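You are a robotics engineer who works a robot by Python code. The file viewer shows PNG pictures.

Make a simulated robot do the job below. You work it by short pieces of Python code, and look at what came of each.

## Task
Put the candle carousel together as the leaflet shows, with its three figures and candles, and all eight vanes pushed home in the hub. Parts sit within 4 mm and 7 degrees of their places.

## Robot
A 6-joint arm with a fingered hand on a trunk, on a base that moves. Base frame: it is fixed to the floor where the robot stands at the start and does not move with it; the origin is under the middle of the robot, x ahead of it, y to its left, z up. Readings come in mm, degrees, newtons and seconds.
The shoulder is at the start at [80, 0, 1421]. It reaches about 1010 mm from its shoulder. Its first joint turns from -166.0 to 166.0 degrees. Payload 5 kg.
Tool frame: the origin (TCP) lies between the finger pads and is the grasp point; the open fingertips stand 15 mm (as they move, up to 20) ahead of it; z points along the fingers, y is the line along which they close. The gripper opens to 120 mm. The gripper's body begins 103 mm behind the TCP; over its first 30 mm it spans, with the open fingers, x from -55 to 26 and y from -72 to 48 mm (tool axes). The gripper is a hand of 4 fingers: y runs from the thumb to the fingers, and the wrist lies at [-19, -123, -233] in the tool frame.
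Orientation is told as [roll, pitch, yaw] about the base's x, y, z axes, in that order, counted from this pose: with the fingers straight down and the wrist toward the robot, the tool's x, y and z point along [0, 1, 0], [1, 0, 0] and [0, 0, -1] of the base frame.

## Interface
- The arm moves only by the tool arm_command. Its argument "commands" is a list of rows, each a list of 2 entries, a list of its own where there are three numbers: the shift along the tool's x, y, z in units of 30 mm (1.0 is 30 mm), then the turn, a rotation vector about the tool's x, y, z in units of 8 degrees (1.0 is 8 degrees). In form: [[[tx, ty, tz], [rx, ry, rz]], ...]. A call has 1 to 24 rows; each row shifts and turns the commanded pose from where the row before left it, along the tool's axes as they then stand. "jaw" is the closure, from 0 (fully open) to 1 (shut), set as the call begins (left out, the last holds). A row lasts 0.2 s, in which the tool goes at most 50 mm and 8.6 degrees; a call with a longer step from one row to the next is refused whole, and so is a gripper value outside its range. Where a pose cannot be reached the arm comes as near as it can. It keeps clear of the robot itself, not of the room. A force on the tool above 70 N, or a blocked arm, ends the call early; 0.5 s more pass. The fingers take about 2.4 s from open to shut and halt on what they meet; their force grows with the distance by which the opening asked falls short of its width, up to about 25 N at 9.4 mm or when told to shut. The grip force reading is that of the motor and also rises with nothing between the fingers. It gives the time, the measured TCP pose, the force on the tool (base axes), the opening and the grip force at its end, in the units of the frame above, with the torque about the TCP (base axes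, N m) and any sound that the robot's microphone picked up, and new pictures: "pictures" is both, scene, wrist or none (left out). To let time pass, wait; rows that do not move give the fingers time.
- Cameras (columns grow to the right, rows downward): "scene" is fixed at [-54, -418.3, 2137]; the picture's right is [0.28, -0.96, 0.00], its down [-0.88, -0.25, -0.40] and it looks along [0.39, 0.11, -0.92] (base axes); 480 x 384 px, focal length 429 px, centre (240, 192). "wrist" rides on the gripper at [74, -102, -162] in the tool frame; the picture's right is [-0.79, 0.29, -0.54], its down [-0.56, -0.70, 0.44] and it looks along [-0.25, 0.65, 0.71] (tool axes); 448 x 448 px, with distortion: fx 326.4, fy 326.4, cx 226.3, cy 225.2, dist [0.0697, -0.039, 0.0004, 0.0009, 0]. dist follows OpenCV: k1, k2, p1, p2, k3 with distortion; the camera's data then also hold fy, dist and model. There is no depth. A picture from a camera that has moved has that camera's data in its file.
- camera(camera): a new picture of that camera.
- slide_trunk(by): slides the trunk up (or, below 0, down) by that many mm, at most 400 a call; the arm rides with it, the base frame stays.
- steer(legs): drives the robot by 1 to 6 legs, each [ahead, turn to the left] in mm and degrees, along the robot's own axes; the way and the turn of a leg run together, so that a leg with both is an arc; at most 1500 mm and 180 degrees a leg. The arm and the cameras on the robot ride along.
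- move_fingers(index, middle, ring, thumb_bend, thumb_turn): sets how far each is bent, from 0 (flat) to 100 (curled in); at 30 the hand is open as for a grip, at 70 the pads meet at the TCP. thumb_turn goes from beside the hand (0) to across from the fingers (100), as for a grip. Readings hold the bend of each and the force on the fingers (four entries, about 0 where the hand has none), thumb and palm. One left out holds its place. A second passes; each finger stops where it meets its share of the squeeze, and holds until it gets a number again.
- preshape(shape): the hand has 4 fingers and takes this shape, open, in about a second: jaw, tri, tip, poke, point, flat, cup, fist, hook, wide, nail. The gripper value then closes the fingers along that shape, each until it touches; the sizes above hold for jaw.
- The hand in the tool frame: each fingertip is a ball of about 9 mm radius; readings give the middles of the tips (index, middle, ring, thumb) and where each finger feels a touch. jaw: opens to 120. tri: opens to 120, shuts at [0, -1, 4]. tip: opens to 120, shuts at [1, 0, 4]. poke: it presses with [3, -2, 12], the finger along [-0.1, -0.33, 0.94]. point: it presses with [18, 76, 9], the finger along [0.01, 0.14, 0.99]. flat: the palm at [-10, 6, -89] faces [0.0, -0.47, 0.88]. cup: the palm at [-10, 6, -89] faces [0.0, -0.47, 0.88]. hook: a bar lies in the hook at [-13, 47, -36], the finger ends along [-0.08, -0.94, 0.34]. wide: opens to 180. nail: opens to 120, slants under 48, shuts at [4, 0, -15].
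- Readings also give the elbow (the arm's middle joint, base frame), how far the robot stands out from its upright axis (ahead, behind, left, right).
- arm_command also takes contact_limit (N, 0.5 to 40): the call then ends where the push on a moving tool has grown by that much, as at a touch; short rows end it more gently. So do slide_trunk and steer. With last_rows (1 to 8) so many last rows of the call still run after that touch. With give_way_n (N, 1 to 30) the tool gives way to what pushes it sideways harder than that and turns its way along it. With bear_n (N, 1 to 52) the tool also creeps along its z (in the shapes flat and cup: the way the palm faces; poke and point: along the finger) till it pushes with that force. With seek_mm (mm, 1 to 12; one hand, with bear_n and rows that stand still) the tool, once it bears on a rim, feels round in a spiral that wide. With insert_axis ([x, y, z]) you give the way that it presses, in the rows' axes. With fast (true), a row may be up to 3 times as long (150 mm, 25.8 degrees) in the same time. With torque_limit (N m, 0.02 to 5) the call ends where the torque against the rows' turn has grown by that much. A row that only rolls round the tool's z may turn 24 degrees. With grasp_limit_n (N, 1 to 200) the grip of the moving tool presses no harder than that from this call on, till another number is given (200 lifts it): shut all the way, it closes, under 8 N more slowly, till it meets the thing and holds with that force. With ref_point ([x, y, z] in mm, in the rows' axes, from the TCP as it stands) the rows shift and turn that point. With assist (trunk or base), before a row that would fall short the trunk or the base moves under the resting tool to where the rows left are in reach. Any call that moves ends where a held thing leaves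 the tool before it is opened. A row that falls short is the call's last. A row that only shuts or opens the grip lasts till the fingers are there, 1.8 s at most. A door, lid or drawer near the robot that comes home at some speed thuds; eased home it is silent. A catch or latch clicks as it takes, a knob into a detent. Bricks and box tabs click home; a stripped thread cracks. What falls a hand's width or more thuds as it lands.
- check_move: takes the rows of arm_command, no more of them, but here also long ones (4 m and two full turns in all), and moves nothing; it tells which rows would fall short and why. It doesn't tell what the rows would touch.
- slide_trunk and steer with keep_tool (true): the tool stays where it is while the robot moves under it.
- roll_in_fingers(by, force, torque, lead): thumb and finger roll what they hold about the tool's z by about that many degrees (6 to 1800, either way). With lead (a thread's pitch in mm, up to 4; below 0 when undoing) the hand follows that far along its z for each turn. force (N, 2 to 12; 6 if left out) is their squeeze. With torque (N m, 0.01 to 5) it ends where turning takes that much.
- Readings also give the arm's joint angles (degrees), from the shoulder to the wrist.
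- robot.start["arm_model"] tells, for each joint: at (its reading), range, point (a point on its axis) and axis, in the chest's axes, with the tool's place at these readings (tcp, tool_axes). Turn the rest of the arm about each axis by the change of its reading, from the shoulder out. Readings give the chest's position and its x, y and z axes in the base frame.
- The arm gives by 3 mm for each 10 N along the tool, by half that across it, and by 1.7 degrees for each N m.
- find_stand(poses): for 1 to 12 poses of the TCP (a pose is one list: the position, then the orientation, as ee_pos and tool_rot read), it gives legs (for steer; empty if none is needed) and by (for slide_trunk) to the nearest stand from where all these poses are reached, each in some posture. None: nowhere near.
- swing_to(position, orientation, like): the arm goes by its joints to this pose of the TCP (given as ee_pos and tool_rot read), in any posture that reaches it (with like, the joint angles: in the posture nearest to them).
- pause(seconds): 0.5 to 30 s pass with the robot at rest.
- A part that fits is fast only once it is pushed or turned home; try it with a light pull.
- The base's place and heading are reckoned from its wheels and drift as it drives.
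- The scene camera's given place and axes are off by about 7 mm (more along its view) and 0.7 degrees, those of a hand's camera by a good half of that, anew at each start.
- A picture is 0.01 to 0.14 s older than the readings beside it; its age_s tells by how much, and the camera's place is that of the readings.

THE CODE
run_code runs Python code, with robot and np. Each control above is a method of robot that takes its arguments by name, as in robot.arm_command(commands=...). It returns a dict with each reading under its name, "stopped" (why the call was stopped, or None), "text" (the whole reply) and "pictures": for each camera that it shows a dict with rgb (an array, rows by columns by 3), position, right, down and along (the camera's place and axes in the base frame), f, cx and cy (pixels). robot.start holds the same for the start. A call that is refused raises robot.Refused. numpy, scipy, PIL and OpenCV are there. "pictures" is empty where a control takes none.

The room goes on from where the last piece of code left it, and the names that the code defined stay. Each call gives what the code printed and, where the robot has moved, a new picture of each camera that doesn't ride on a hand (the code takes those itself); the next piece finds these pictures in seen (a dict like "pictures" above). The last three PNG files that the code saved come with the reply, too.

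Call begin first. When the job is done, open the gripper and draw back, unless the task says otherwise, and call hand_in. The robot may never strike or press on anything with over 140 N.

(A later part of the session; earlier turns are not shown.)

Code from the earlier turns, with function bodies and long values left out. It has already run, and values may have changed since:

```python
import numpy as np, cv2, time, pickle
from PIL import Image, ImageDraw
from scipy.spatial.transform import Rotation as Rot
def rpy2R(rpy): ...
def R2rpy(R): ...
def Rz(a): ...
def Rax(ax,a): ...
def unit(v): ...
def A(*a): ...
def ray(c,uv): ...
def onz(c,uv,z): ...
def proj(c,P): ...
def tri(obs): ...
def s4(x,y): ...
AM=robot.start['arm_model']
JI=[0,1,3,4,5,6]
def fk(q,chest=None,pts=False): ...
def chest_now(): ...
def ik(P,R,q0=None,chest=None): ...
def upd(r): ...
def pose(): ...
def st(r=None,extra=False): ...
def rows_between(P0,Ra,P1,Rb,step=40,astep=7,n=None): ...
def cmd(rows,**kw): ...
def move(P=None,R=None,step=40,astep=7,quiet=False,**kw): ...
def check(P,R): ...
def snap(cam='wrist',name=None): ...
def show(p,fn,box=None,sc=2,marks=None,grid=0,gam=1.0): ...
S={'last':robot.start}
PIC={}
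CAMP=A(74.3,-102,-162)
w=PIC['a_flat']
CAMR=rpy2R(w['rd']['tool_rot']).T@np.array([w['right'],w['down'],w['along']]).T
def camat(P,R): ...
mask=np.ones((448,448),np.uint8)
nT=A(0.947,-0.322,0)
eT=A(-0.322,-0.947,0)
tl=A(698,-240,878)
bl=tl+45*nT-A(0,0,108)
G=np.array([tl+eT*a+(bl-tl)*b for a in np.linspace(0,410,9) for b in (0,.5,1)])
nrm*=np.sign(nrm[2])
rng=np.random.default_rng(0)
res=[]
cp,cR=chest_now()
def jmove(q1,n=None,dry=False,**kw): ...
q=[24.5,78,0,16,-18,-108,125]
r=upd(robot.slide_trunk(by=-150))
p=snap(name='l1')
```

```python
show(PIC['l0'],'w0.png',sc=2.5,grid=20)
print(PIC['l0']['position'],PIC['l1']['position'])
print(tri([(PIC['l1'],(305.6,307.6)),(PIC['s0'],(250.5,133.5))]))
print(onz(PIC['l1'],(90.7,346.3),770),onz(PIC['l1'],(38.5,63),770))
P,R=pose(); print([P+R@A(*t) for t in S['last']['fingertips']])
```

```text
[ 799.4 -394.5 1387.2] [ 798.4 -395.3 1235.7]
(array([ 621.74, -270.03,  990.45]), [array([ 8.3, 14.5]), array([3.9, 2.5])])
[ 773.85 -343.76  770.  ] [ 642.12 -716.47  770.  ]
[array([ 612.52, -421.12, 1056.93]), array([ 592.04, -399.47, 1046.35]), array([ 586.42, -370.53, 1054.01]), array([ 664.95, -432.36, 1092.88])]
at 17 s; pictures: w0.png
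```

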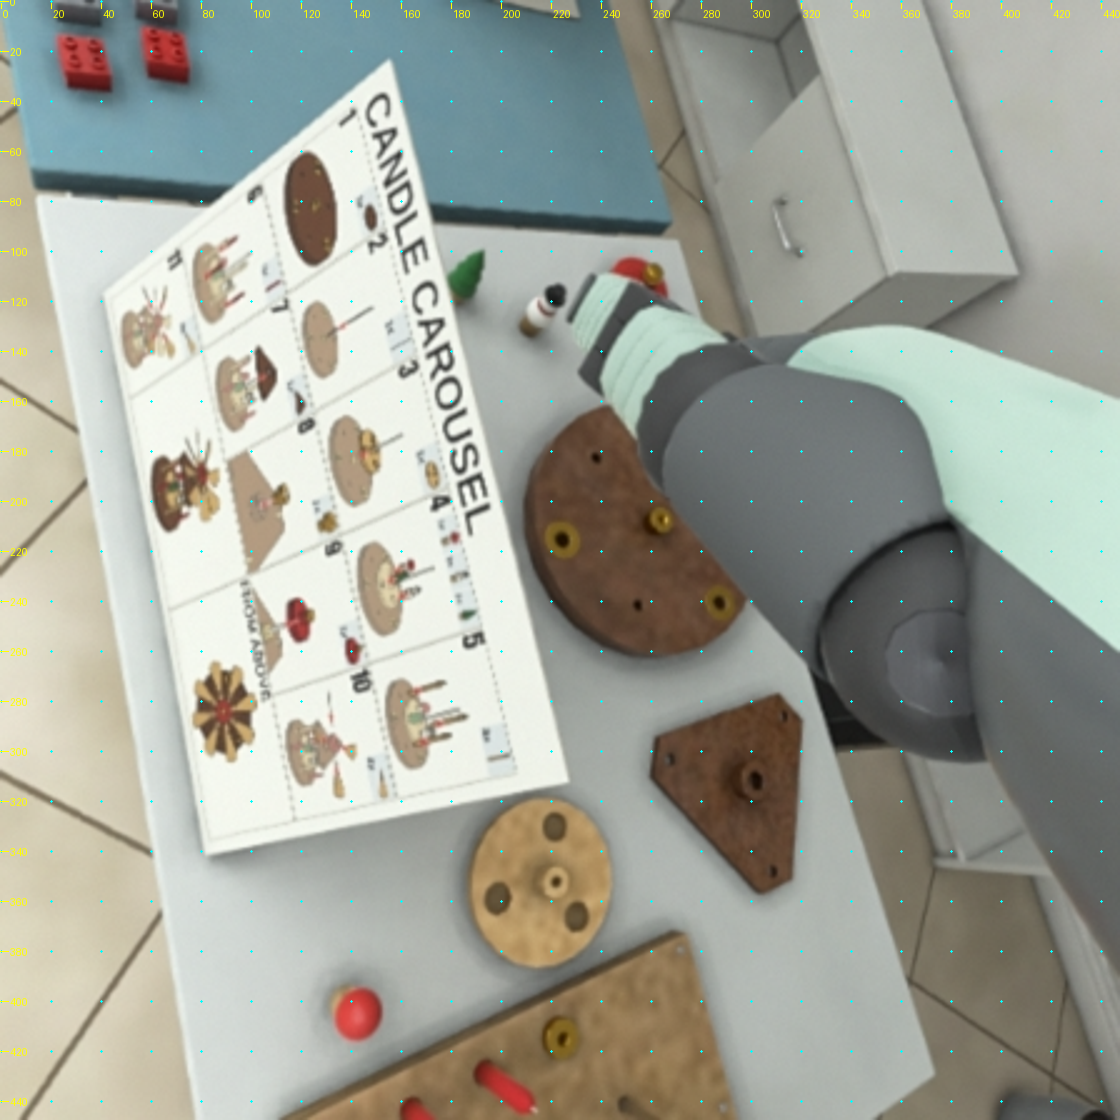

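```python
l0,l1=PIC['l0'],PIC['l1']
print(tri([(l1,(305.6,307.6)),(l0,(227,312.6))]))
print(tri([(l1,(90.7,346.3)),(l0,(82.4,341.7))]))
print(tri([(l1,(38.5,63)),(l0,(41,117))]))
def undist(p):
    K=np.array([[p['f'],0,p['cx']],[0,p['fy'],p['cy']],[0,0,1]]); return K
def rect(p,pts,W=1600,H=1100):
    K=undist(p); u=cv2.undistortPoints(np.array([pts],float),K,np.array(p['dist']))[0]
    Hm=cv2.getPerspectiveTransform(np.float32([[0,0],[W,0],[W,H],[0,H]]),np.float32(u))
    g=np.stack(np.meshgrid(np.arange(W),np.arange(H)),-1).reshape(-1,1,2).astype(np.float32)
    xy=cv2.perspectiveTransform(g,Hm).reshape(-1,2)
    P=p['position']+p['along']+xy[:,:1]*p['right']+xy[:,1:]*p['down']
    uv=proj(p,P).reshape(H,W,2).astype(np.float32)
    return cv2.remap(p['rgb'],uv[...,0],uv[...,1],cv2.INTER_CUBIC)
Image.fromarray(rect(l0,[(155.5,23.5),(227,312.6),(82.4,341.7),(41,117)])).save('r0.png')
im=Image.fromarray(l1['rgb']).rotate(105,Image.BICUBIC,expand=True)
im=Image.fromarray(l1['rgb']).crop((20,0,320,360)).resize((1200,1440),Image.BICUBIC).rotate(90,expand=True); im.save('r1.png')
```

```text
(array([ 628.98, -289.03, 1000.48]), [array([0.1, 1. ]), array([-0. , -0.7])])
(array([ 765.02, -325.3 ,  603.16]), [array([ 0.1, -0. ]), array([ 0., -0.])])
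(array([ 634.09, -733.43,  745.52]), [array([-0.1, -0. ]), array([ 0.1, -0. ])])
Traceback (most recent call last):
  File "code11", line 16, in <module>
    Image.fromarray(rect(l0,[(155.5,23.5),(227,312.6),(82.4,341.7),(41,117)])).save('r0.png')
                    ~~~~^^^^^^^^^^^^^^^^^^^^^^^^^^^^^^^^^^^^^^^^^^^^^^^^^^^^^
  File "code11", line 10, in rect
    Hm=cv2.getPerspectiveTransform(np.float32([[0,0],[W,0],[W,H],[0,H]]),np.float32(u))
cv2.error: OpenCV(4.12.0) /io/opencv/modules/imgproc/src/imgwarp.cpp:3565: error: (-215:Assertion failed) src.checkVector(2, CV_32F) == 4 && dst.checkVector(2, CV_32F) == 4 in function 'getPerspectiveTransform'
at 17 s; pictures: none, as the robot has not moved
```

```python
def rect(p,pts,W=1500,H=1060):
    K=undist(p); u=cv2.undistortPoints(np.array([pts],float),K,np.array(p['dist'])).reshape(-1,2)
    Hm=cv2.getPerspectiveTransform(np.float32([[0,0],[W,0],[W,H],[0,H]]),np.float32(u))
    g=np.stack(np.meshgrid(np.arange(W),np.arange(H)),-1).reshape(-1,1,2).astype(np.float32)
    xy=cv2.perspectiveTransform(g,Hm).reshape(-1,2)
    P=p['position']+p['along']+xy[:,:1]*p['right']+xy[:,1:]*p['down']
    uv=proj(p,P).reshape(H,W,2).astype(np.float32)
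    return cv2.remap(p['rgb'],uv[...,0],uv[...,1],cv2.INTER_CUBIC)
Image.fromarray(rect(l0,[(155.5,23.5),(227,312.6),(82.4,341.7),(41,117)])).save('r0.png')
TL=onz(l0,(155.5,23.5),1000.5); print(TL)
Image.fromarray(rect(l1,[tuple(proj(l1,TL)),(305.6,307.6),(90.7,346.3),(38.5,63)])).save('r1.png')
```

```text
[ 489.62 -688.11 1000.5 ]
at 17 s; pictures: r0.png, r1.png
```

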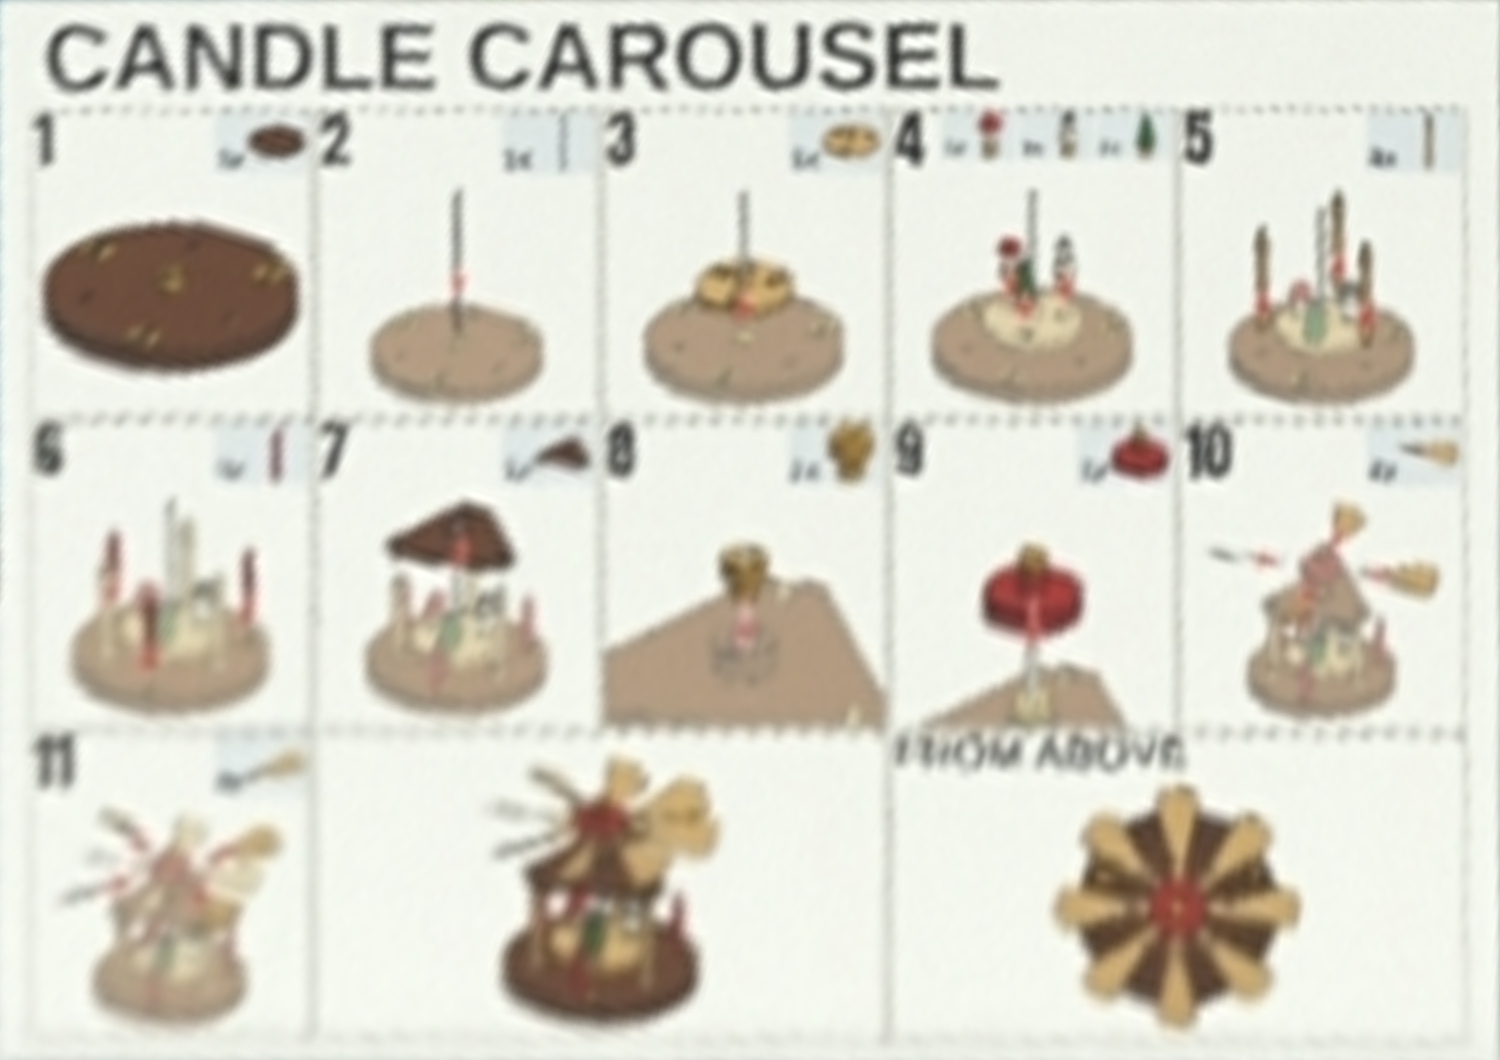

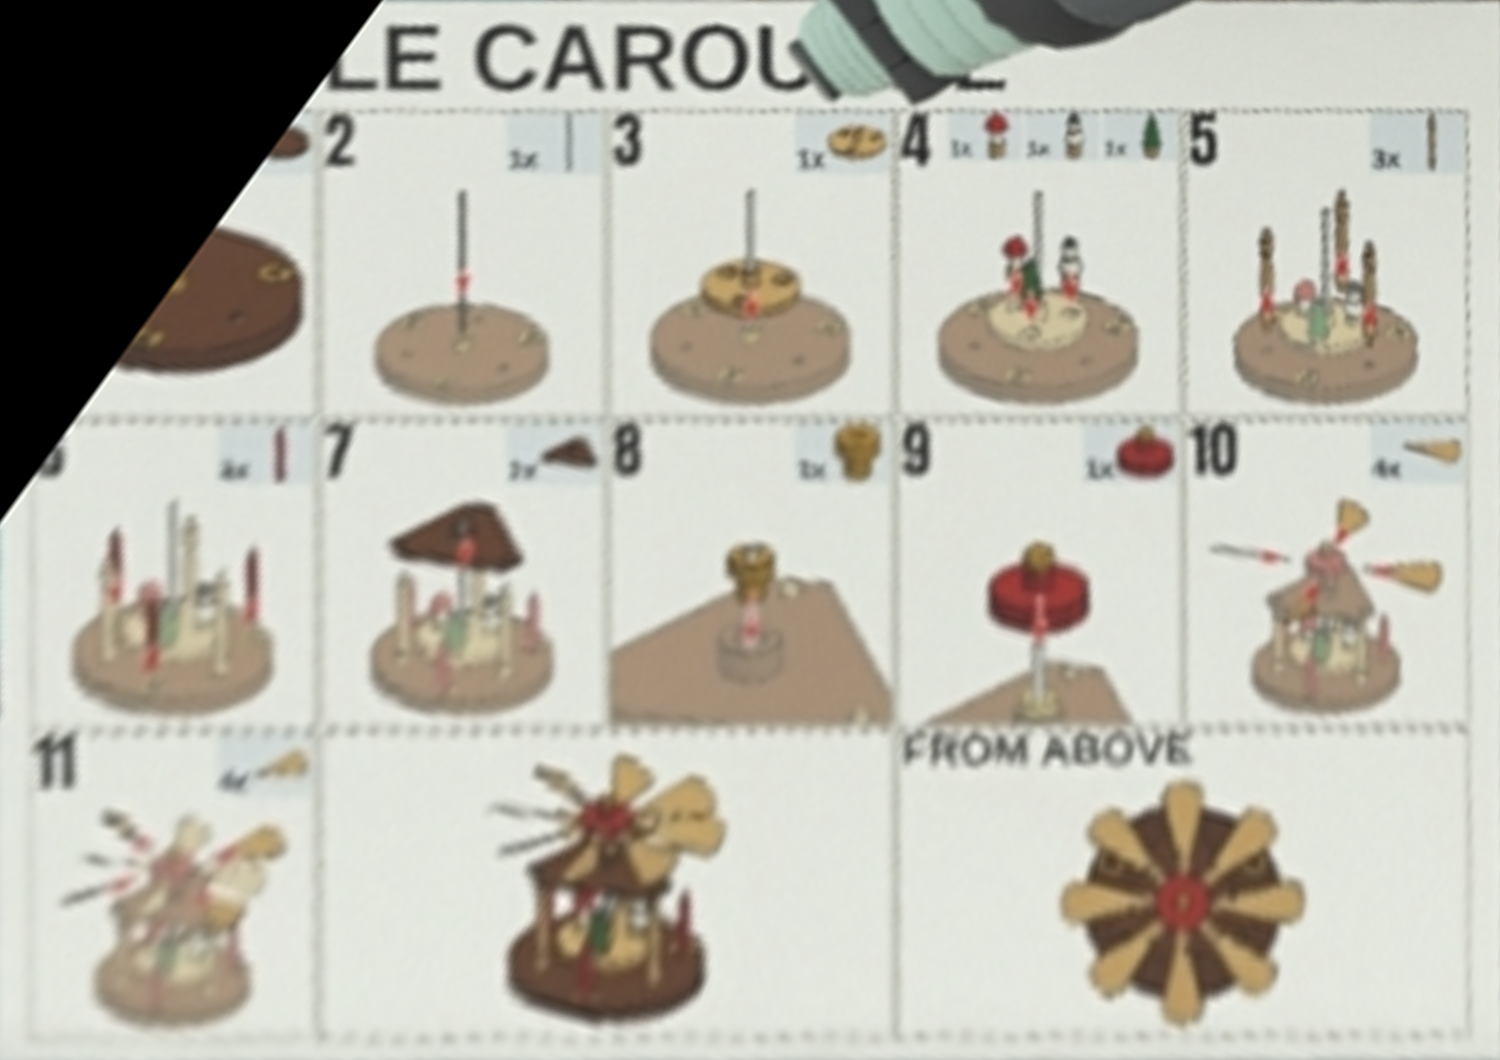

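```python
q=np.array(S['last']['joint angles'])
q1=q.copy(); q1[0]=36; q1[4]=-5; q1[5]=-112; q1[6]=135
P,R=fk(q1); print(P,[P+R@A(*t) for t in S['last']['fingertips']],camat(P,R)['position'])
q2=q.copy(); q2[0]=27; q2[4]=-18; q2[5]=-106; q2[6]=150
P,R=fk(q2); print(P,[P+R@A(*t) for t in S['last']['fingertips']],camat(P,R)['position'])
jmove(q1); p=snap(name='l2'); show(p,'w.png',sc=2.5)
```

```text
[ 653.92 -425.49 1050.02] [array([ 536.45, -452.83, 1034.19]), array([ 525.94, -424.  , 1026.55]), array([ 529.83, -396.41, 1038.84]), array([ 577.58, -487.17, 1070.2 ])] [ 700.38 -520.57 1226.01]
[ 707.14 -406.57 1059.51] [array([ 587.18, -425.99, 1053.87]), array([ 579.05, -400.2 , 1037.47]), array([ 585.86, -370.65, 1040.29]), array([ 626.32, -450.94, 1098.74])] [ 751.14 -444.91 1256.39]
t 18.4 pos [652.7, -426.4, 1049.9] rot [-8.4, 21.5, -176.7] F [0.2, -0.2, 0.3] M [0.0, -0.03, 0.01] w 115.0 ff 0.0 stop: None
   q [36.1, 75.5, 0.0, 21.5, -5.1, -113.5, 135.0] elbow [406.9, -236.3, 1309.5] tips [[14.0, 115.0, -29.6], [-13.0, 127.4, -23.1], [-41.4, 117.7, -28.3], [49.0, 67.1, -56.0]] fF [0.0, 0.0, 0.1, 0.1, 0.0, 0.1] bend [0.0, 0.0, 0.0, 70.0, 0.0]
    joints allow a turn about the tool's z of : [0.0, 0.0]
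at 18 s; pictures: scene, w.png
```

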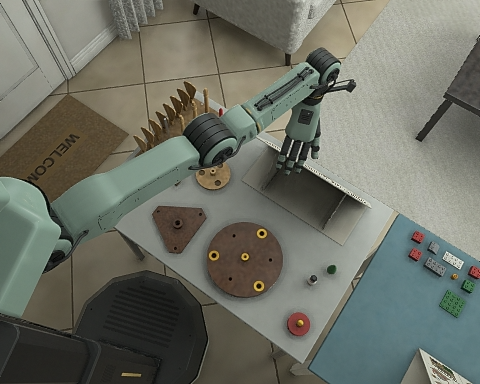

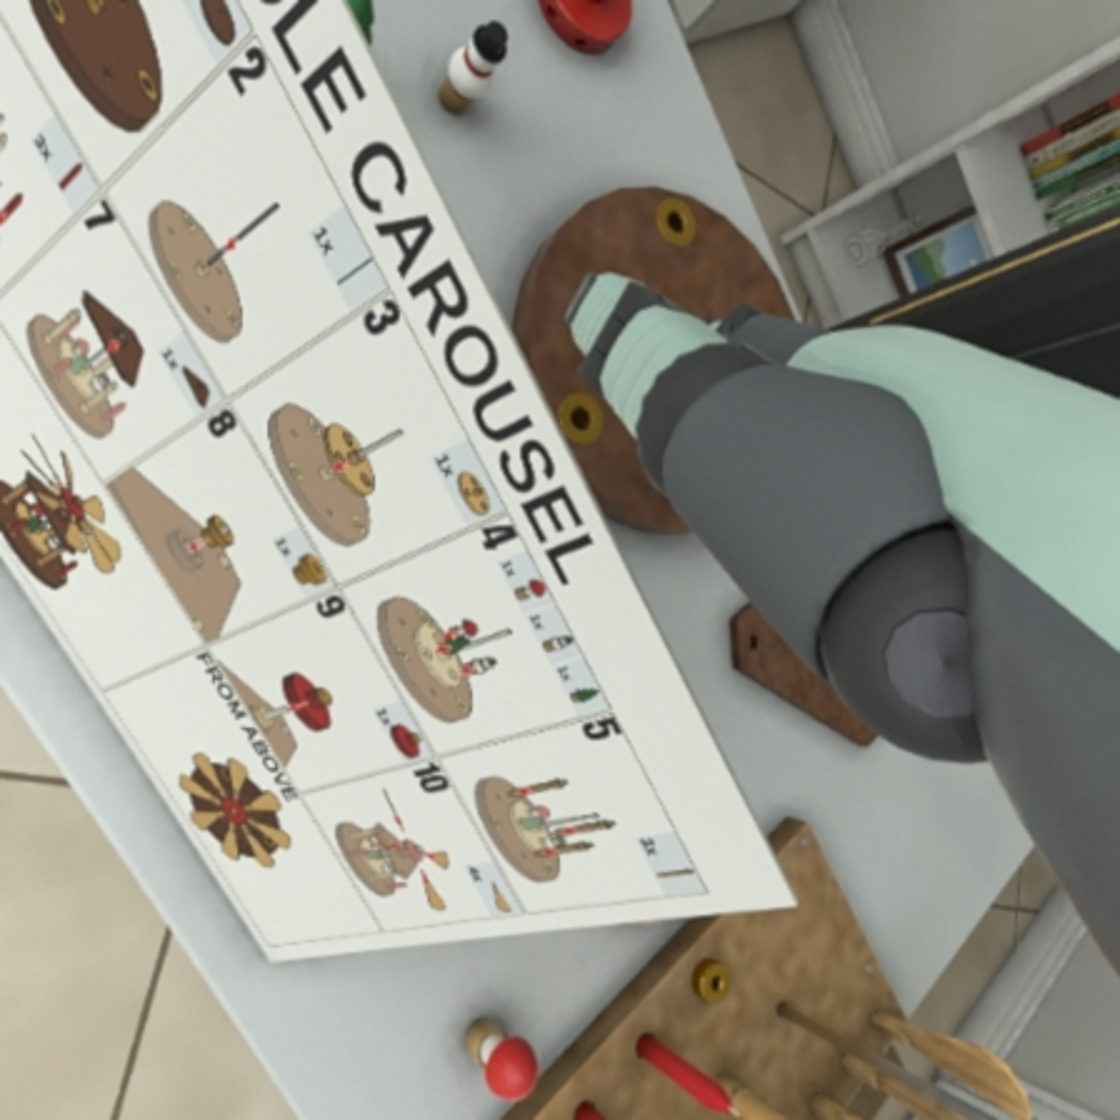

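```python
r=upd(robot.slide_trunk(by=185)); st(r,True); print(r['chest position'])
snap(name='l3')
jmove([15,70,0,25,-18,-108,110]); snap(name='c0')
jmove([5,50,0,55,-18,-110,70]); snap(name='c1')
jmove([5,35,0,75,-10,-110,20]); snap(name='c2')
ims=[PIC[k]['rgb'] for k in ['l3','c0','c1','c2']]
show(np.vstack([np.hstack(ims[:2]),np.hstack(ims[2:])]),'w.png',sc=1.5)
```

```text
t 21.0 pos [654.0, -426.5, 1233.0] rot [-8.4, 21.3, -176.6] F [0.1, 0.1, -0.4] M [0.02, 0.02, 0.0] w 115.0 ff 0.0 stop: None
   q [36.0, 75.2, 0.0, 22.9, -5.3, -114.5, 134.9] elbow [406.5, -234.7, 1486.2] tips [[14.0, 115.0, -29.6], [-13.0, 127.4, -23.1], [-41.4, 117.7, -28.3], [49.0, 67.1, -56.0]] fF [0.0, 0.1, 0.1, 0.1, 0.1, 0.0] bend [0.0, 0.0, 0.0, 70.0, 0.0]
[0.4, -0.7, 1552.2]
t 23.0 pos [752.5, -229.4, 1183.0] rot [-5.7, 15.7, -131.2] F [-0.7, -0.8, 1.1] M [0.02, 0.03, 0.01] w 115.0 ff 0.0 stop: None
   q [15.0, 69.7, 0.0, 25.9, -18.0, -108.7, 109.7] elbow [462.8, -106.7, 1446.4] tips [[14.0, 115.0, -29.6], [-13.0, 127.4, -23.1], [-41.4, 117.7, -28.3], [49.0, 67.1, -56.0]] fF [0.0, 0.1, 0.0, 0.0, 0.0, 0.1] bend [0.0, 0.0, 0.0, 70.0, 0.0]
    joints allow a turn about the tool's z of : [0.0, -180.0]
t 25.0 pos [731.9, -89.7, 1110.4] rot [-10.3, 21.7, -85.6] F [-0.4, 0.4, 0.4] M [-0.05, -0.02, 0.0] w 115.0 ff 0.0 stop: None
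   q [5.0, 50.0, 0.0, 55.1, -18.0, -110.0, 69.9] elbow [414.7, -25.9, 1321.6] tips [[14.0, 115.0, -29.6], [-13.0, 127.4, -23.1], [-41.4, 117.7, -28.3], [49.0, 67.1, -56.0]] fF [0.1, 0.1, 0.0, 0.1, 0.0, 0.1] bend [0.0, 0.0, 0.0, 70.0, 0.0]
    joints allow a turn about the tool's z of : [20.0, -140.0]
t 27.3 pos [642.3, -57.7, 1058.9] rot [-10.3, 32.8, -34.1] F [1.2, -0.4, 0.0] M [0.01, 0.0, 0.03] w 115.0 ff 0.0 stop: None
   q [4.9, 34.7, 0.0, 75.7, -10.0, -110.0, 19.7] elbow [347.3, -23.2, 1238.2] tips [[14.0, 115.0, -29.6], [-13.0, 127.4, -23.1], [-41.4, 117.7, -28.3], [49.0, 67.1, -56.0]] fF [0.0, 0.0, 0.1, 0.0, 0.1, 0.1] bend [0.0, 0.0, 0.0, 70.0, 0.0]
    joints allow a turn about the tool's z of : [30.0, -90.0]
at 27 s; pictures: scene, w.png
```

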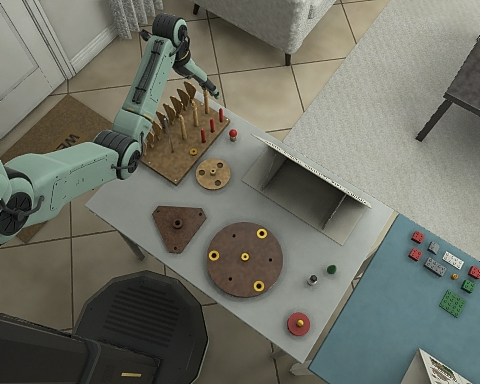

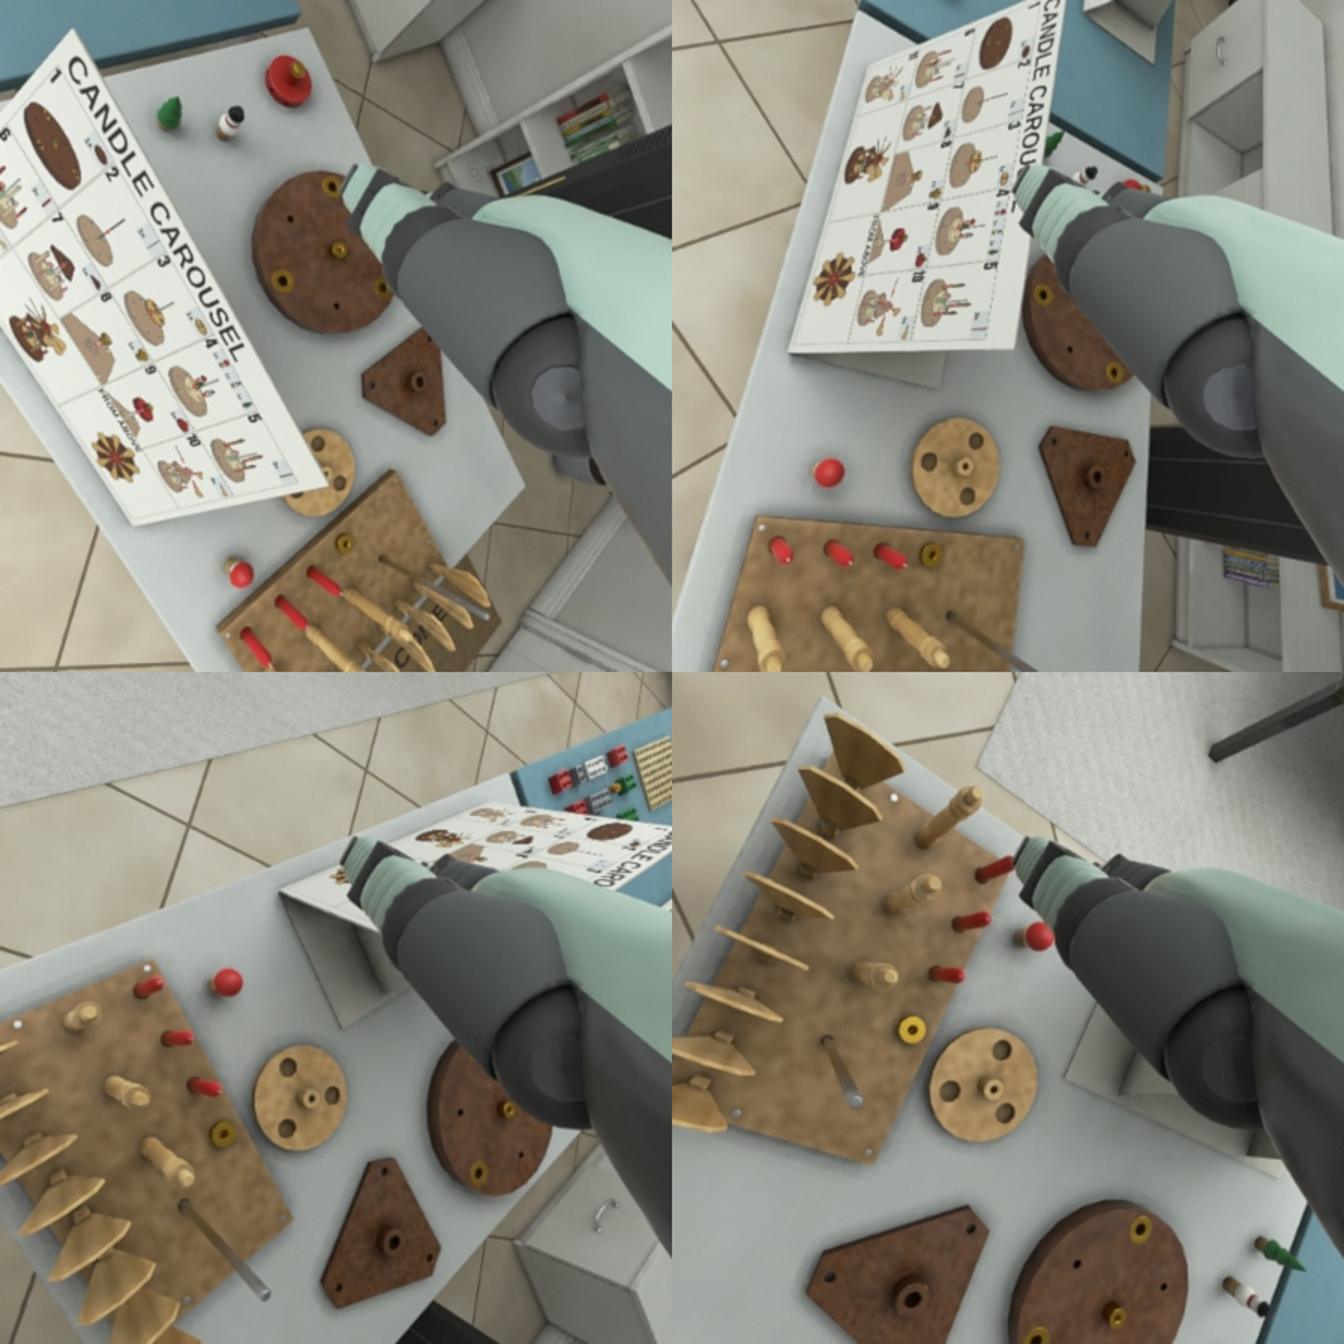

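```python
def m(x,y,ox,oy): return ((x-ox)/1.5-.5,(y-oy)/1.5-.5)
man={
'D':dict(a_flat=(154.7,309.3),c0=m(965,466,672,0),c1=m(311,1099,0,672),c2=m(993,1090,672,672)),
'W':dict(a_flat=(91.7,285),c0=m(931,553,672,0),c1=m(223,1134,0,672),c2=m(912,1030,672,672)),
'sFR':dict(a_flat=(119,194.5),c0=m(762,527,672,0),c1=m(147,968,0,672),l3=m(227,635,0,0)),
'sNR':dict(a_flat=(82,375.5),c0=m(1017,546,672,0),c1=m(286,1218,0,672),c2=m(869,1153,672,672)),
'sFL':dict(a_flat=(49,172),c0=m(724,664,672,0),c1=m(17,1024,0,672),c2=m(893,798,672,672)),
'Tc':dict(c0=m(1095,476,672,0),c1=m(394,1243,0,672),c2=m(912,1299,672,672),l3=m(419,382,0,0)),
'T1':dict(a_flat=(171.5,416.7),c0=m(1056,440,672,0),c1=m(384,1171,0,672),c2=m(971,1228,672,672)),
'T2':dict(c0=m(1127,453,672,0),c1=m(429,1258,0,672)),
'T3':dict(c0=m(1085,537,672,0),c1=m(334,1289,0,672),c2=m(829,1276,672,672)),
'C1':dict(a_flat=(281,380),c0=m(1043,295,672,0),c2=m(1141,1229,672,672),l3=m(283,281,0,0)),
'C2':dict(c0=m(1115,372,672,0),c1=m(479,1173,0,672),l3=m(382,288,0,0)),
'C3':dict(l3=m(332,186,0,0),l2=(269.6,87.6)),
'H1':dict(a_flat=(252.2,417.3),c0=m(1070,349,672,0),c1=m(460,1112,0,672),c2=m(1077,1264,672,672),l3=m(336,306,0,0)),
'H2':dict(a_flat=(313.7,417),c2=m(1165,1280,672,672),l3=m(290,218,0,0)),
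'Bc':dict(c1=m(509,1110,0,672),c2=m(1115,1316,672,672),l3=m(339,249,0,0)),
'M':dict(a_flat=(151.7,219),c0=m(829,473,672,0),c1=m(228,982,0,672),l3=m(241,574,0,0)),
}
F={}
for n,o in man.items():
    F[n],e=tri([(PIC[k],uv) for k,uv in o.items()]); print(n,F[n],[list(map(float,x)) for x in e])
```

```text
D [ 583.81 -172.52  775.46] [[-0.5, 0.1], [-0.4, 0.1], [0.2, 0.3], [0.6, 0.2]]
W [639.7  -82.16 770.86] [[-0.4, 0.3], [-0.4, 0.4], [0.4, 0.2], [0.6, -0.1]]
sFR [ 812.06 -157.52  761.68] [[0.1, -0.1], [-0.7, -0.4], [-0.1, 0.3], [0.5, -0.4]]
sNR [516.89 -56.32 764.17] [[0.3, -0.4], [0.2, -0.4], [-1.0, 0.4], [0.3, 0.5]]
sFL [850.6  -43.56 762.69] [[-0.8, -0.3], [-0.0, -1.1], [0.0, 1.3], [0.9, -0.3]]
Tc [ 367.37 -115.43  766.16] [[0.3, 0.1], [-0.5, -0.5], [0.1, -0.0], [0.2, -0.2]]
T1 [ 423.65 -177.09  751.49] [[0.3, 0.1], [-1.8, 0.6], [0.6, 0.5], [0.4, 1.5]]
T2 [ 281.25 -134.2   747.67] [[-0.8, -0.0], [0.7, 0.7]]
T3 [395.1  -32.94 751.37] [[-0.4, 0.1], [1.4, -0.1], [-1.1, -0.7]]
C1 [ 412.01 -397.59  767.26] [[-0.5, -0.5], [-0.1, -0.4], [-0.1, 0.6], [0.1, -0.0]]
C2 [ 296.05 -266.94  768.1 ] [[-1.0, -0.2], [0.0, -0.0], [0.9, -0.3]]
C3 [ 238.9  -433.6   764.88] [[0.1, 0.1], [-0.1, -0.2]]
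H1 [ 377.8  -310.77  766.01] [[-0.5, -0.4], [-0.7, -0.1], [0.2, 0.5], [0.4, 0.3], [0.4, -0.3]]
H2 [ 334.17 -450.47  764.58] [[-0.7, -1.6], [-0.2, 3.1], [-1.2, 0.3]]
Bc [ 314.48 -366.47  778.36] [[-0.7, 0.1], [0.7, 0.8], [-0.1, 0.0]]
M [ 747.36 -199.72  784.07] [[-0.2, 0.2], [-0.4, -0.8], [0.2, 0.3], [0.3, 0.4]]
at 27 s; pictures: none, as the robot has not moved
```

```python
man2={
'shaft_top':dict(a_flat=(65.7,245),c1=m(266,1294,0,672),c2=m(855,1101,672,672)),
'shaft_bot':dict(a_flat=(35.3,307),c1=m(184,1204,0,672),c2=m(826,1040,672,672),c0=m(950,616,672,0)),
'post1':dict(a_flat=(68.3,216.5),c1=m(187,1180,0,672),c2=m(891,979,672,672)),
'post2':dict(a_flat=(80.7,172.5),c1=m(144,1099,0,672),c2=m(932,883,672,672)),
'post3':dict(a_flat=(91.5,136),c1=m(90,1012,0,672),c2=m(974,792,672,672)),
'cand1':dict(a_flat=(112,231.5),c1=m(220,1090,0,672),c2=m(964,975,672,672),c0=m(903,564,672,0)),
'cand2':dict(a_flat=(118,202),c1=m(192,1038,0,672),c2=m(991,917,672,672),c0=m(848,562,672,0)),
'cand3':dict(a_flat=(123.5,174.5),c1=m(163,982,0,672),c0=m(789,560,672,0)),
'v8R':dict(a_flat=(52,141),c2=m(903,766,672,672)),
'v8L':dict(a_flat=(5.5,124),c2=m(826,714,672,672)),
'v7R':dict(a_flat=(44.5,161),c2=m(880,815,672,672)),
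'v6R':dict(a_flat=(37,183),c2=m(858,867,672,672),c1=m(48,1094,0,672)),
'v5R':dict(a_flat=(28.5,207.5),c2=m(833,916,672,672),c1=m(77,1137,0,672)),
'v4R':dict(a_flat=(18,235),c2=m(808,967,672,672),c1=m(105,1180,0,672)),
'v3R':dict(a_flat=(6.5,265),c2=m(782,1019,672,672),c1=m(130,1222,0,672)),
'v2R':dict(c2=m(755,1073,672,672),c1=m(156,1262,0,672)),
'v1R':dict(c2=m(726,1129,672,672),c1=m(180,1301,0,672)),
'hubtop':dict(l3=m(297,70,0,0),l1=(299,70.5),l0=(261,108.5)),
'snowtop':dict(l3=m(237,111,0,0),l2=(196,15),a_flat=(379,406.5)),
'treetop':dict(l3=m(178,96,0,0),a_flat=(383,370.3),l0=(193,100)),
}
for n,o in man2.items():
    F[n],e=tri([(PIC[k],uv) for k,uv in o.items()]); print(n,F[n],[list(map(float,x)) for x in e])
```

```text
shaft_top [623.59  -8.13 974.32] [[-0.1, 0.2], [-0.7, 0.7], [1.2, 0.1]]
shaft_bot [622.51  -6.92 763.88] [[-0.6, -0.9], [-0.3, 1.1], [0.4, 1.0], [-0.6, -0.8]]
post1 [689.16 -30.74 906.31] [[0.6, 0.4], [0.3, 0.6], [-0.2, -1.2]]
post2 [754.98 -53.13 906.07] [[0.5, 0.3], [-2.4, 1.3], [1.8, 0.8]]
post3 [822.11 -76.2  902.49] [[-0.2, 0.2], [-1.6, 0.7], [1.7, 0.8]]
cand1 [ 696.87 -101.97  844.8 ] [[0.5, -0.3], [-0.7, 0.6], [0.0, 0.6], [-0.2, -0.3]]
cand2 [ 748.11 -119.59  844.99] [[0.4, -0.4], [-1.2, 0.3], [-0.1, 0.8], [0.3, -0.5]]
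cand3 [ 798.45 -137.16  848.25] [[0.8, -0.1], [-1.2, 1.0], [0.1, -0.6]]
v8R [844.28 -34.55 852.96] [[-0.8, -0.1], [1.0, 0.4]]
v8L [860.88  20.65 856.08] [[-0.5, -0.2], [0.6, 0.4]]
v7R [804.79 -21.09 855.81] [[-0.7, -0.1], [0.8, 0.3]]
v6R [787.01 -15.67 813.03] [[-0.4, 4.3], [3.4, -11.2], [4.6, 5.4]]
v5R [745.53  -1.79 812.89] [[-0.7, 4.5], [4.6, -11.6], [4.3, 6.3]]
v4R [703.07  12.57 813.79] [[-0.3, 4.6], [4.8, -12.0], [4.1, 7.0]]
v3R [661.38  27.13 815.67] [[-0.4, 4.6], [4.9, -13.0], [4.7, 7.4]]
v2R [580.84  52.38 703.71] [[-2.4, -1.5], [2.4, -1.1]]
v1R [521.63  72.58 688.93] [[-2.5, -1.5], [2.4, -1.2]]
hubtop [ 165.13 -583.47  784.63] [[0.1, -0.7], [0.4, -0.9], [-0.5, 1.2]]
snowtop [ 304.37 -592.92  806.21] [[0.1, 0.5], [0.7, -2.5], [-1.2, -0.7]]
treetop [ 357.53 -647.57  814.42] [[-0.2, -0.2], [-0.2, -0.2], [0.2, 0.0]]
at 27 s; pictures: none, as the robot has not moved
```

```python
lib3 = r'''
def seg_pts(a,b,r0,r1=None,n=None):
    a=np.array(a,float); b=np.array(b,float); r1=r0 if r1 is None else r1
    n=n or int(np.linalg.norm(b-a)/max(4,min(r0,r1)*0.7))+2
    t=np.linspace(0,1,n)[:,None]; return np.hstack([a+(b-a)*t,r0+(r1-r0)*t])
MCP=[A(9,40,-70),A(-13,43,-68),A(-36,40,-70)]
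def hand_spheres(tips=None):
    tips=np.array(S['last']['fingertips'] if tips is None else tips,float); out=[]; lab=[]
    def add(s,l): out.append(s); lab.extend([l]*len(s))
    for x in(-36,5): add(seg_pts((x,-70,-160),(x,35,-80),26,20),'palm')
    for i in range(3):
        a=MCP[i]; b=tips[i]; d=np.linalg.norm(b-a); u=(b-a)/d
        nn=unit(np.cross(u,[1,0,0])); h=np.sqrt(max(97**2-d*d,0))/2*0.8
        k1=a+u*d*.35+nn*h; k2=a+u*d*.75+nn*h*.75
        add(seg_pts(a,k1,13,12),'f%d'%i); add(seg_pts(k1,k2,12,11),'f%d'%i); add(seg_pts(k2,b,11,9),'f%d'%i)
    a=A(8,-45,-115); b=tips[3]; d=np.linalg.norm(b-a); u=(b-a)/d
    nn=-unit(np.cross(u,[1,0,0])); h=np.sqrt(max(128**2-d*d,0))/2*.7
    k1=a+u*d*.45+nn*h; k2=a+u*d*.75+nn*h*.7
    add(seg_pts(a,k1,22,17),'th'); add(seg_pts(k1,k2,13,11),'th'); add(seg_pts(k2,b,11,9),'th')
    add(seg_pts((74,-105,-168),(20,-110,-195),24,18),'cam')
    add(seg_pts((-19,-81,-177),(-19,-123,-233),38,48),'wrist')
    return np.vstack(out),np.array(lab)
def body(P,R,q=None,tips=None,chest=None,held=None):
    H,lab=hand_spheres(tips)
    if held is not None: H=np.vstack([H,held]); lab=np.r_[lab,['held']*len(held)]
    W=np.hstack([H[:,:3]@R.T+P,H[:,3:]])
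    if q is not None:
        pts=fk(q,chest,True)[2]
        a=seg_pts(pts[1],pts[2],65,65); b=seg_pts(pts[2],pts[3],62,50); c=seg_pts(pts[3],pts[4],48,45)
        W=np.vstack([W,a,b,c]); lab=np.r_[lab,['uarm']*len(a),['elbow']*len(b),['farm']*len(c)]
    return W,lab
def d_obs(o,X):
    if o[0]=='cyl':
        _,c,r,z0,z1=o; dr=np.linalg.norm(X[:,:2]-np.array(c)[:2],axis=1)-r; dz=np.maximum(X[:,2]-z1,z0-X[:,2])
        return np.where((dr<0)&(dz<0),np.maximum(dr,dz),np.hypot(np.maximum(dr,0),np.maximum(dz,0)))
    if o[0]=='box':
        _,c,Rb,h=o; d=np.abs((X-c)@Rb)-h
        return np.linalg.norm(np.maximum(d,0),axis=1)+np.minimum(d.max(1),0)
def clear(P,R,q=None,tips=None,chest=None,skip=(),held=None,n=3):
    W,lab=body(P,R,q,tips,chest,held); res=[]
    for k,o in OBS.items():
        if k in skip: continue
        d=d_obs(o,W[:,:3])-W[:,3]; i=d.argmin(); res.append((round(float(d[i]),1),k,str(lab[i])))
    res.sort(); return res[:n]
def path_check(P1,R1,P0=None,Ra=None,q0=None,n=12,**kw):
    if P0 is None: P0,Ra=pose()
    q=q0; rv=Rot.from_matrix(Ra.T@R1).as_rotvec(); worst=(1e9,); emax=0
    for t in np.linspace(0,1,n+1)[1:]:
        P=P0+(np.array(P1)-P0)*t; R=Ra@Rot.from_rotvec(rv*t).as_matrix()
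        q,e=ik(P,R,q,kw.get('chest')); emax=max(emax,e); c=clear(P,R,q,**kw)[0]
        if c[0]<worst[0]: worst=c+(round(float(t),2),)
    return worst,round(float(emax),1),q
def go(P,R=None,margin=15,skip=(),held=None,**kw):
    R=pose()[1] if R is None else R
    w,e,q=path_check(P,R,skip=skip,held=held)
    if w[0]<margin or e>1: raise RuntimeError('path not clear %s ikerr %s q %s'%(w,e,q))
    return move(P,R,**kw)
def jcheck(q1,q0=None,n=20,**kw):
    q0=np.array(S['last']['joint angles'] if q0 is None else q0,float); worst=(1e9,)
    for t in np.linspace(0,1,n+1)[1:]:
        q=q0+(np.array(q1)-q0)*t; P,R=fk(q,kw.get('chest')); c=clear(P,R,q,**kw)[0]
        if c[0]<worst[0]: worst=c+(round(float(t),2),)
    return worst
'''
open('lib3.py','w').write(lib3); exec(lib3)
nT=unit(F['post3']-F['post1']); nT[2]=0; nT=unit(nT); print(nT,np.degrees(np.arctan2(nT[1],nT[0])))
nT=A(np.cos(np.radians(-18.9)),np.sin(np.radians(-18.9)),0); lT=np.cross([0,0,1],nT); RT=np.array([nT,lT,[0,0,1]]).T
ZT=745
OBS={}
OBS['table']=('box',A(490,-310,ZT-20),RT,A(330,460,20))
a=A(629,-289,1000.5); b=A(489.6,-688,1000.5); c=A(765,-335,746); 
u=unit(b-a); v=unit((c-a)-u*((c-a)@u)); OBS['leaflet']=('box',(a+b)/2+v*148,np.array([u,v,np.cross(u,v)]).T,A(213,150,4))
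# struts
for i,s in enumerate((0.2,0.8)):
    t=a+(b-a)*s; OBS['strut%d'%i]=('box',A(t[0],t[1],845)+nT*10,RT,A(50,4,100))
OBS['base']=('cyl',F['Bc'],128,ZT,768); OBS['bearing']=('cyl',F['Bc'],14,ZT,779)
OBS['disc']=('cyl',F['D'],58,ZT,757); OBS['discs']=('cyl',F['D'],10,ZT,776); OBS['tri']=('cyl',F['Tc'],102,ZT,753);OBS['tris']=('cyl',F['Tc'],16,ZT,767)
OBS['shaft']=('cyl',F['shaft_top'],4,ZT,976)
for i in (1,2,3):
    OBS['post%d'%i]=('cyl',F['post%d'%i],10,ZT,907); OBS['cand%d'%i]=('cyl',F['cand%d'%i],7,ZT,848)
v8=(F['v8R']+F['v8L'])/2
for i in range(1,9): OBS['v%d'%i]=('box',A(v8[0],v8[1],812)-nT*42*(8-i),RT,A(2,30,50))
OBS['rack']=('box',A(705,-15,753),RT,A(170,110,10))
OBS['mush']=('cyl',F['M'],15,ZT,800); OBS['snow']=('cyl',F['snowtop'],13,ZT,810); OBS['tree']=('cyl',F['treetop'],15,ZT,816); OBS['hub']=('cyl',F['hubtop'],38,ZT,792)
P,R=pose(); print(clear(P,R,S['last']['joint angles']))
for k in ['l1','l2','c1']:
    rd=PIC[k]['rd']; print(k,clear(*PIC[k]['tcp'],tips=rd['fingertips']))
print(F['sNR']@RT,F['sFR']@RT,F['sFL']@RT,F['Bc']@RT,v8@RT, F['shaft_top']@RT,F['post1']@RT,F['cand1']@RT)
```

```text
[ 0.95 -0.32  0.  ] -18.8752122347128
[(110.6, 'post2', 'f0'), (124.2, 'post3', 'f0'), (129.9, 'post1', 'f0')]
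l1 [(33.2, 'leaflet', 'f1'), (96.1, 'strut0', 'f1'), (223.5, 'strut1', 'f0')]
l2 [(34.7, 'leaflet', 'f0'), (96.8, 'strut0', 'f2'), (165.6, 'strut1', 'f0')]
c1 [(132.4, 'leaflet', 'f2'), (219.2, 'post3', 'f0'), (221.9, 'strut0', 'f1')]
[507.26 114.15 764.17] [819.31 114.01 761.68] [818.85 234.32 762.69] [ 416.23 -244.85  778.36] [808.86 269.59 854.52] [592.6  194.3  974.32] [661.96 194.14 906.31] [692.32 129.26 844.8 ]
at 27 s; pictures: none, as the robot has not moved
```

```python
lib4 = r'''
def cam_pose(T,az,el,dist,uv,roll):
    # camera placed at azimuth az / elevation el as seen from the target
    e=A(np.cos(np.radians(az))*np.cos(np.radians(el)),np.sin(np.radians(az))*np.cos(np.radians(el)),np.sin(np.radians(el)))
    C=np.array(T,float)+e*dist
    dt=CAMR@unit([(uv[0]-226.3)/326.4,(uv[1]-225.2)/326.4,1])
    R=Rot.align_vectors([-e],[dt])[0].as_matrix(); R=Rax(-e,roll)@R
    return C-R@CAMP,R
def qmargin(q): return min(min(q[i]-AM['range'][i][0],AM['range'][i][1]-q[i]) for i in JI)
def plan_view(T,az,el,dist,uvs=((150,280),(110,200),(220,350),(130,120)),margin=25,rolls=range(0,360,15),seeds=None):
    q0=np.array(S['last']['joint angles']); c=[]
    for uv in uvs:
        for roll in rolls:
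            P,R=cam_pose(T,az,el,dist,uv,roll)
            cl=clear(P,R)[0]
            if cl[0]<margin: continue
            for sd in (seeds or [q0]):
                q,e=ik(P,R,sd)
                if e>.5 or qmargin(q)<3 or q[4]*0+q[3]<10: continue
                cl=clear(P,R,q)[0]
                if cl[0]<margin: continue
                c.append((np.abs(q-q0).max()+.3*np.abs(q-q0).sum(),q,uv,roll,cl))
    c.sort(key=lambda x:x[0]); return c
def jgo(q,margin=20,vias=None,**kw):
    q0=np.array(S['last']['joint angles']); w=jcheck(q,**kw)
    if w[0]>=margin: return jmove(q)
    for dq in (15,25,35):
        # lift via points
        def lifted(qq,h):
            P,R=fk(qq); q2,e=ik(P+A(0,0,h),R,qq); return q2
        qa,qb=lifted(q0,dq*6),lifted(np.array(q),dq*6)
        ws=[jcheck(qa,q0,**kw),jcheck(qb,qa,**kw),jcheck(q,qb,**kw)]
        if min(x[0] for x in ws)>=margin:
            jmove(qa); jmove(qb); return jmove(q)
    raise RuntimeError('no clear path %s %s'%(w,ws))
def view(name,T,az,el,dist,**kw):
    c=plan_view(T,az,el,dist,**kw)
    if not c: print(name,'no view'); return None
    print(name,c[0][1:]); jgo(c[0][1]); return snap(name=name)
def mosaic(ims,fn,cols=2,sc=1.5):
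    ims=[np.array(i['rgb'] if isinstance(i,dict) else i) for i in ims]
    h=max(i.shape[0] for i in ims); w=max(i.shape[1] for i in ims)
    ims=[np.pad(i,((0,h-i.shape[0]),(0,w-i.shape[1]),(0,0))) for i in ims]
    while len(ims)%cols: ims.append(ims[0]*0)
    show(np.vstack([np.hstack(ims[i:i+cols]) for i in range(0,len(ims),cols)]),fn,sc=sc)
def crop(p,T,h=50,sc=5,marks=None,gam=1.0,grid=10):
    u,v=proj(p,T) if len(T)==3 else T; u=int(round(u)); v=int(round(v))
    return show(p,None,box=(u-h,v-h,u+h,v+h),sc=sc,grid=grid,marks=marks,gam=gam)
'''
open('lib4.py','w').write(lib4); exec(lib4)
t0=time.time()
hub=A(165,-583,757); v1=A(v8[0],v8[1],790)-nT*42*7
for nm,a in dict(base=(F['Bc'],150,65,270),hub=(hub,100,25,200),hub2=(hub,130,35,200),v1=(v1,180,25,200),v1b=(v1,140,30,200)).items():
    c=plan_view(*a); print(nm,len(c),c[:1],time.time()-t0)
```

```text
base 52 [(np.float64(140.12842189567698), array([ 76.56,   2.08,   0.  ,  87.61,   4.88, -74.29, -41.74]), (130, 120), 225, (42.2, 'base', 'f1'))] 2.1305136680603027
hub 8 [(np.float64(218.85226937125157), array([ 83.58,   8.72,   0.  ,  52.08, -26.71,   9.62, -46.48]), (110, 200), 330, (28.3, 'hub', 'th'))] 3.490370512008667
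hub2 2 [(np.float64(323.63918475891114), array([  96.51,   24.13,    0.  ,   34.27,   79.21,  -39.22, -159.19]), (110, 200), 60, (31.4, 'hub', 'th'))] 4.540653228759766
v1 9 [(np.float64(168.44856652336287), array([-23.22,  -5.14,   0.  ,  73.9 , -86.14, -18.92,  -1.22]), (110, 200), 45, (36.6, 'v1', 'f0'))] 4.936808347702026
v1b 9 [(np.float64(116.48228247029313), array([-29.01,  11.08,   0.  ,  59.09, -56.98, -51.4 ,   6.47]), (150, 280), 0, (33.1, 'v1', 'palm'))] 5.521204233169556
at 27 s; pictures: none, as the robot has not moved
```

```python
a=view('v1b',v1,140,30,210)
b=view('rk1',A(680,-30,800),150,60,330)
mosaic([a,b],'w.png',sc=1.7)
crop(a,v1,h=110,sc=5).save('c.png')
```

```text
v1b (array([-28.84,   6.06,   0.  ,  66.46, -59.23, -50.86,  20.82]), (150, 280), 15, (25.5, 'v1', 'palm'))
t 28.3 pos [665.6, -62.9, 1126.7] rot [-9.2, 30.8, -32.7] F [-0.1, 0.6, 0.2] M [0.0, 0.0, -0.01] w 115.0 ff 0.1 stop: None
   q [5.1, 39.8, 0.0, 78.1, -10.5, -115.1, 17.7] elbow [370.6, -26.6, 1263.9] tips [[14.0, 115.0, -29.6], [-13.0, 127.4, -23.1], [-41.4, 117.7, -28.3], [49.0, 67.1, -56.0]] fF [0.0, 0.0, 0.1, 0.0, 0.0, 0.0] bend [0.0, 0.0, 0.0, 70.0, 0.0]
    joints allow a turn about the tool's z of : [0.0, -100.0]
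t 31.1 pos [588.2, 80.7, 925.5] rot [-47.9, 3.0, 20.8] F [-0.4, -0.1, -0.5] M [0.02, -0.01, 0.07] w 115.0 ff 0.1 stop: None
   q [-28.8, 2.3, 0.0, 86.8, -50.0, -60.4, 4.3] elbow [127.1, 26.3, 1147.8] tips [[14.0, 115.0, -29.6], [-13.0, 127.4, -23.1], [-41.4, 117.7, -28.3], [49.0, 67.1, -56.0]] fF [0.0, 0.0, 0.0, 0.0, 0.0, 0.0] bend [0.0, 0.0, 0.0, 70.0, 0.0]
    joints allow a turn about the tool's z of : [80.0, -130.0]
t 32.2 pos [589.1, 80.9, 837.2] rot [-48.0, 3.1, 20.7] F [-0.3, 0.4, -0.6] M [-0.03, 0.0, 0.03] w 115.0 ff 0.0 stop: None
   q [-28.7, 6.1, 0.0, 66.6, -59.1, -51.0, 20.5] elbow [150.8, 38.0, 1151.3] tips [[14.0, 115.0, -29.6], [-13.0, 127.4, -23.1], [-41.4, 117.7, -28.3], [49.0, 67.1, -56.0]] fF [0.1, 0.1, 0.0, 0.0, 0.1, 0.0] bend [0.0, 0.0, 0.0, 70.0, 0.0]
    joints allow a turn about the tool's z of : [40.0, -100.0]
rk1 (array([  2.34,   3.98,   0.  ,  95.82, -18.74, -72.48,  21.8 ]), (110, 200), 180, (27.8, 'shaft', 'th'))
t 33.2 pos [588.6, 80.8, 928.4] rot [-47.5, 2.9, 20.5] F [0.1, -0.4, 0.0] M [-0.01, 0.02, -0.01] w 115.0 ff 0.0 stop: None
   q [-28.5, 2.3, 0.0, 87.4, -49.5, -60.7, 4.1] elbow [126.4, 22.3, 1148.6] tips [[14.0, 115.0, -29.6], [-13.0, 127.4, -23.1], [-41.4, 117.7, -28.3], [49.0, 67.1, -56.0]] fF [0.1, 0.0, 0.0, 0.1, 0.0, 0.0] bend [0.0, 0.0, 0.0, 70.0, 0.0]
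    joints allow a turn about the tool's z of : [80.0, -130.0]
t 35.6 pos [576.4, -71.7, 1015.9] rot [-7.6, 4.5, -25.6] F [0.4, 0.0, -0.2] M [0.01, -0.02, 0.01] w 115.0 ff 0.0 stop: None
   q [2.2, 6.3, 0.0, 108.4, -18.1, -86.5, 17.1] elbow [164.0, -3.0, 1153.6] tips [[14.0, 115.0, -29.6], [-13.0, 127.4, -23.1], [-41.4, 117.7, -28.3], [49.0, 67.1, -56.0]] fF [0.0, 0.0, 0.1, 0.0, 0.0, 0.0] bend [0.0, 0.0, 0.0, 70.0, 0.0]
    joints allow a turn about the tool's z of : [70.0, -110.0]
t 36.6 pos [577.7, -72.3, 928.2] rot [-7.5, 5.1, -25.4] F [0.0, -0.2, -0.4] M [0.0, 0.01, 0.0] w 115.0 ff 0.1 stop: None
   q [2.6, 4.3, 0.0, 95.7, -18.4, -72.8, 21.3] elbow [150.6, -2.1, 1149.6] tips [[14.0, 115.0, -29.6], [-13.0, 127.4, -23.1], [-41.4, 117.7, -28.3], [49.0, 67.1, -56.0]] fF [0.0, 0.0, 0.0, 0.0, 0.0, 0.1] bend [0.0, 0.0, 0.0, 70.0, 0.0]
    joints allow a turn about the tool's z of : [120.0, -150.0]
at 37 s; pictures: scene, w.png, c.png
```

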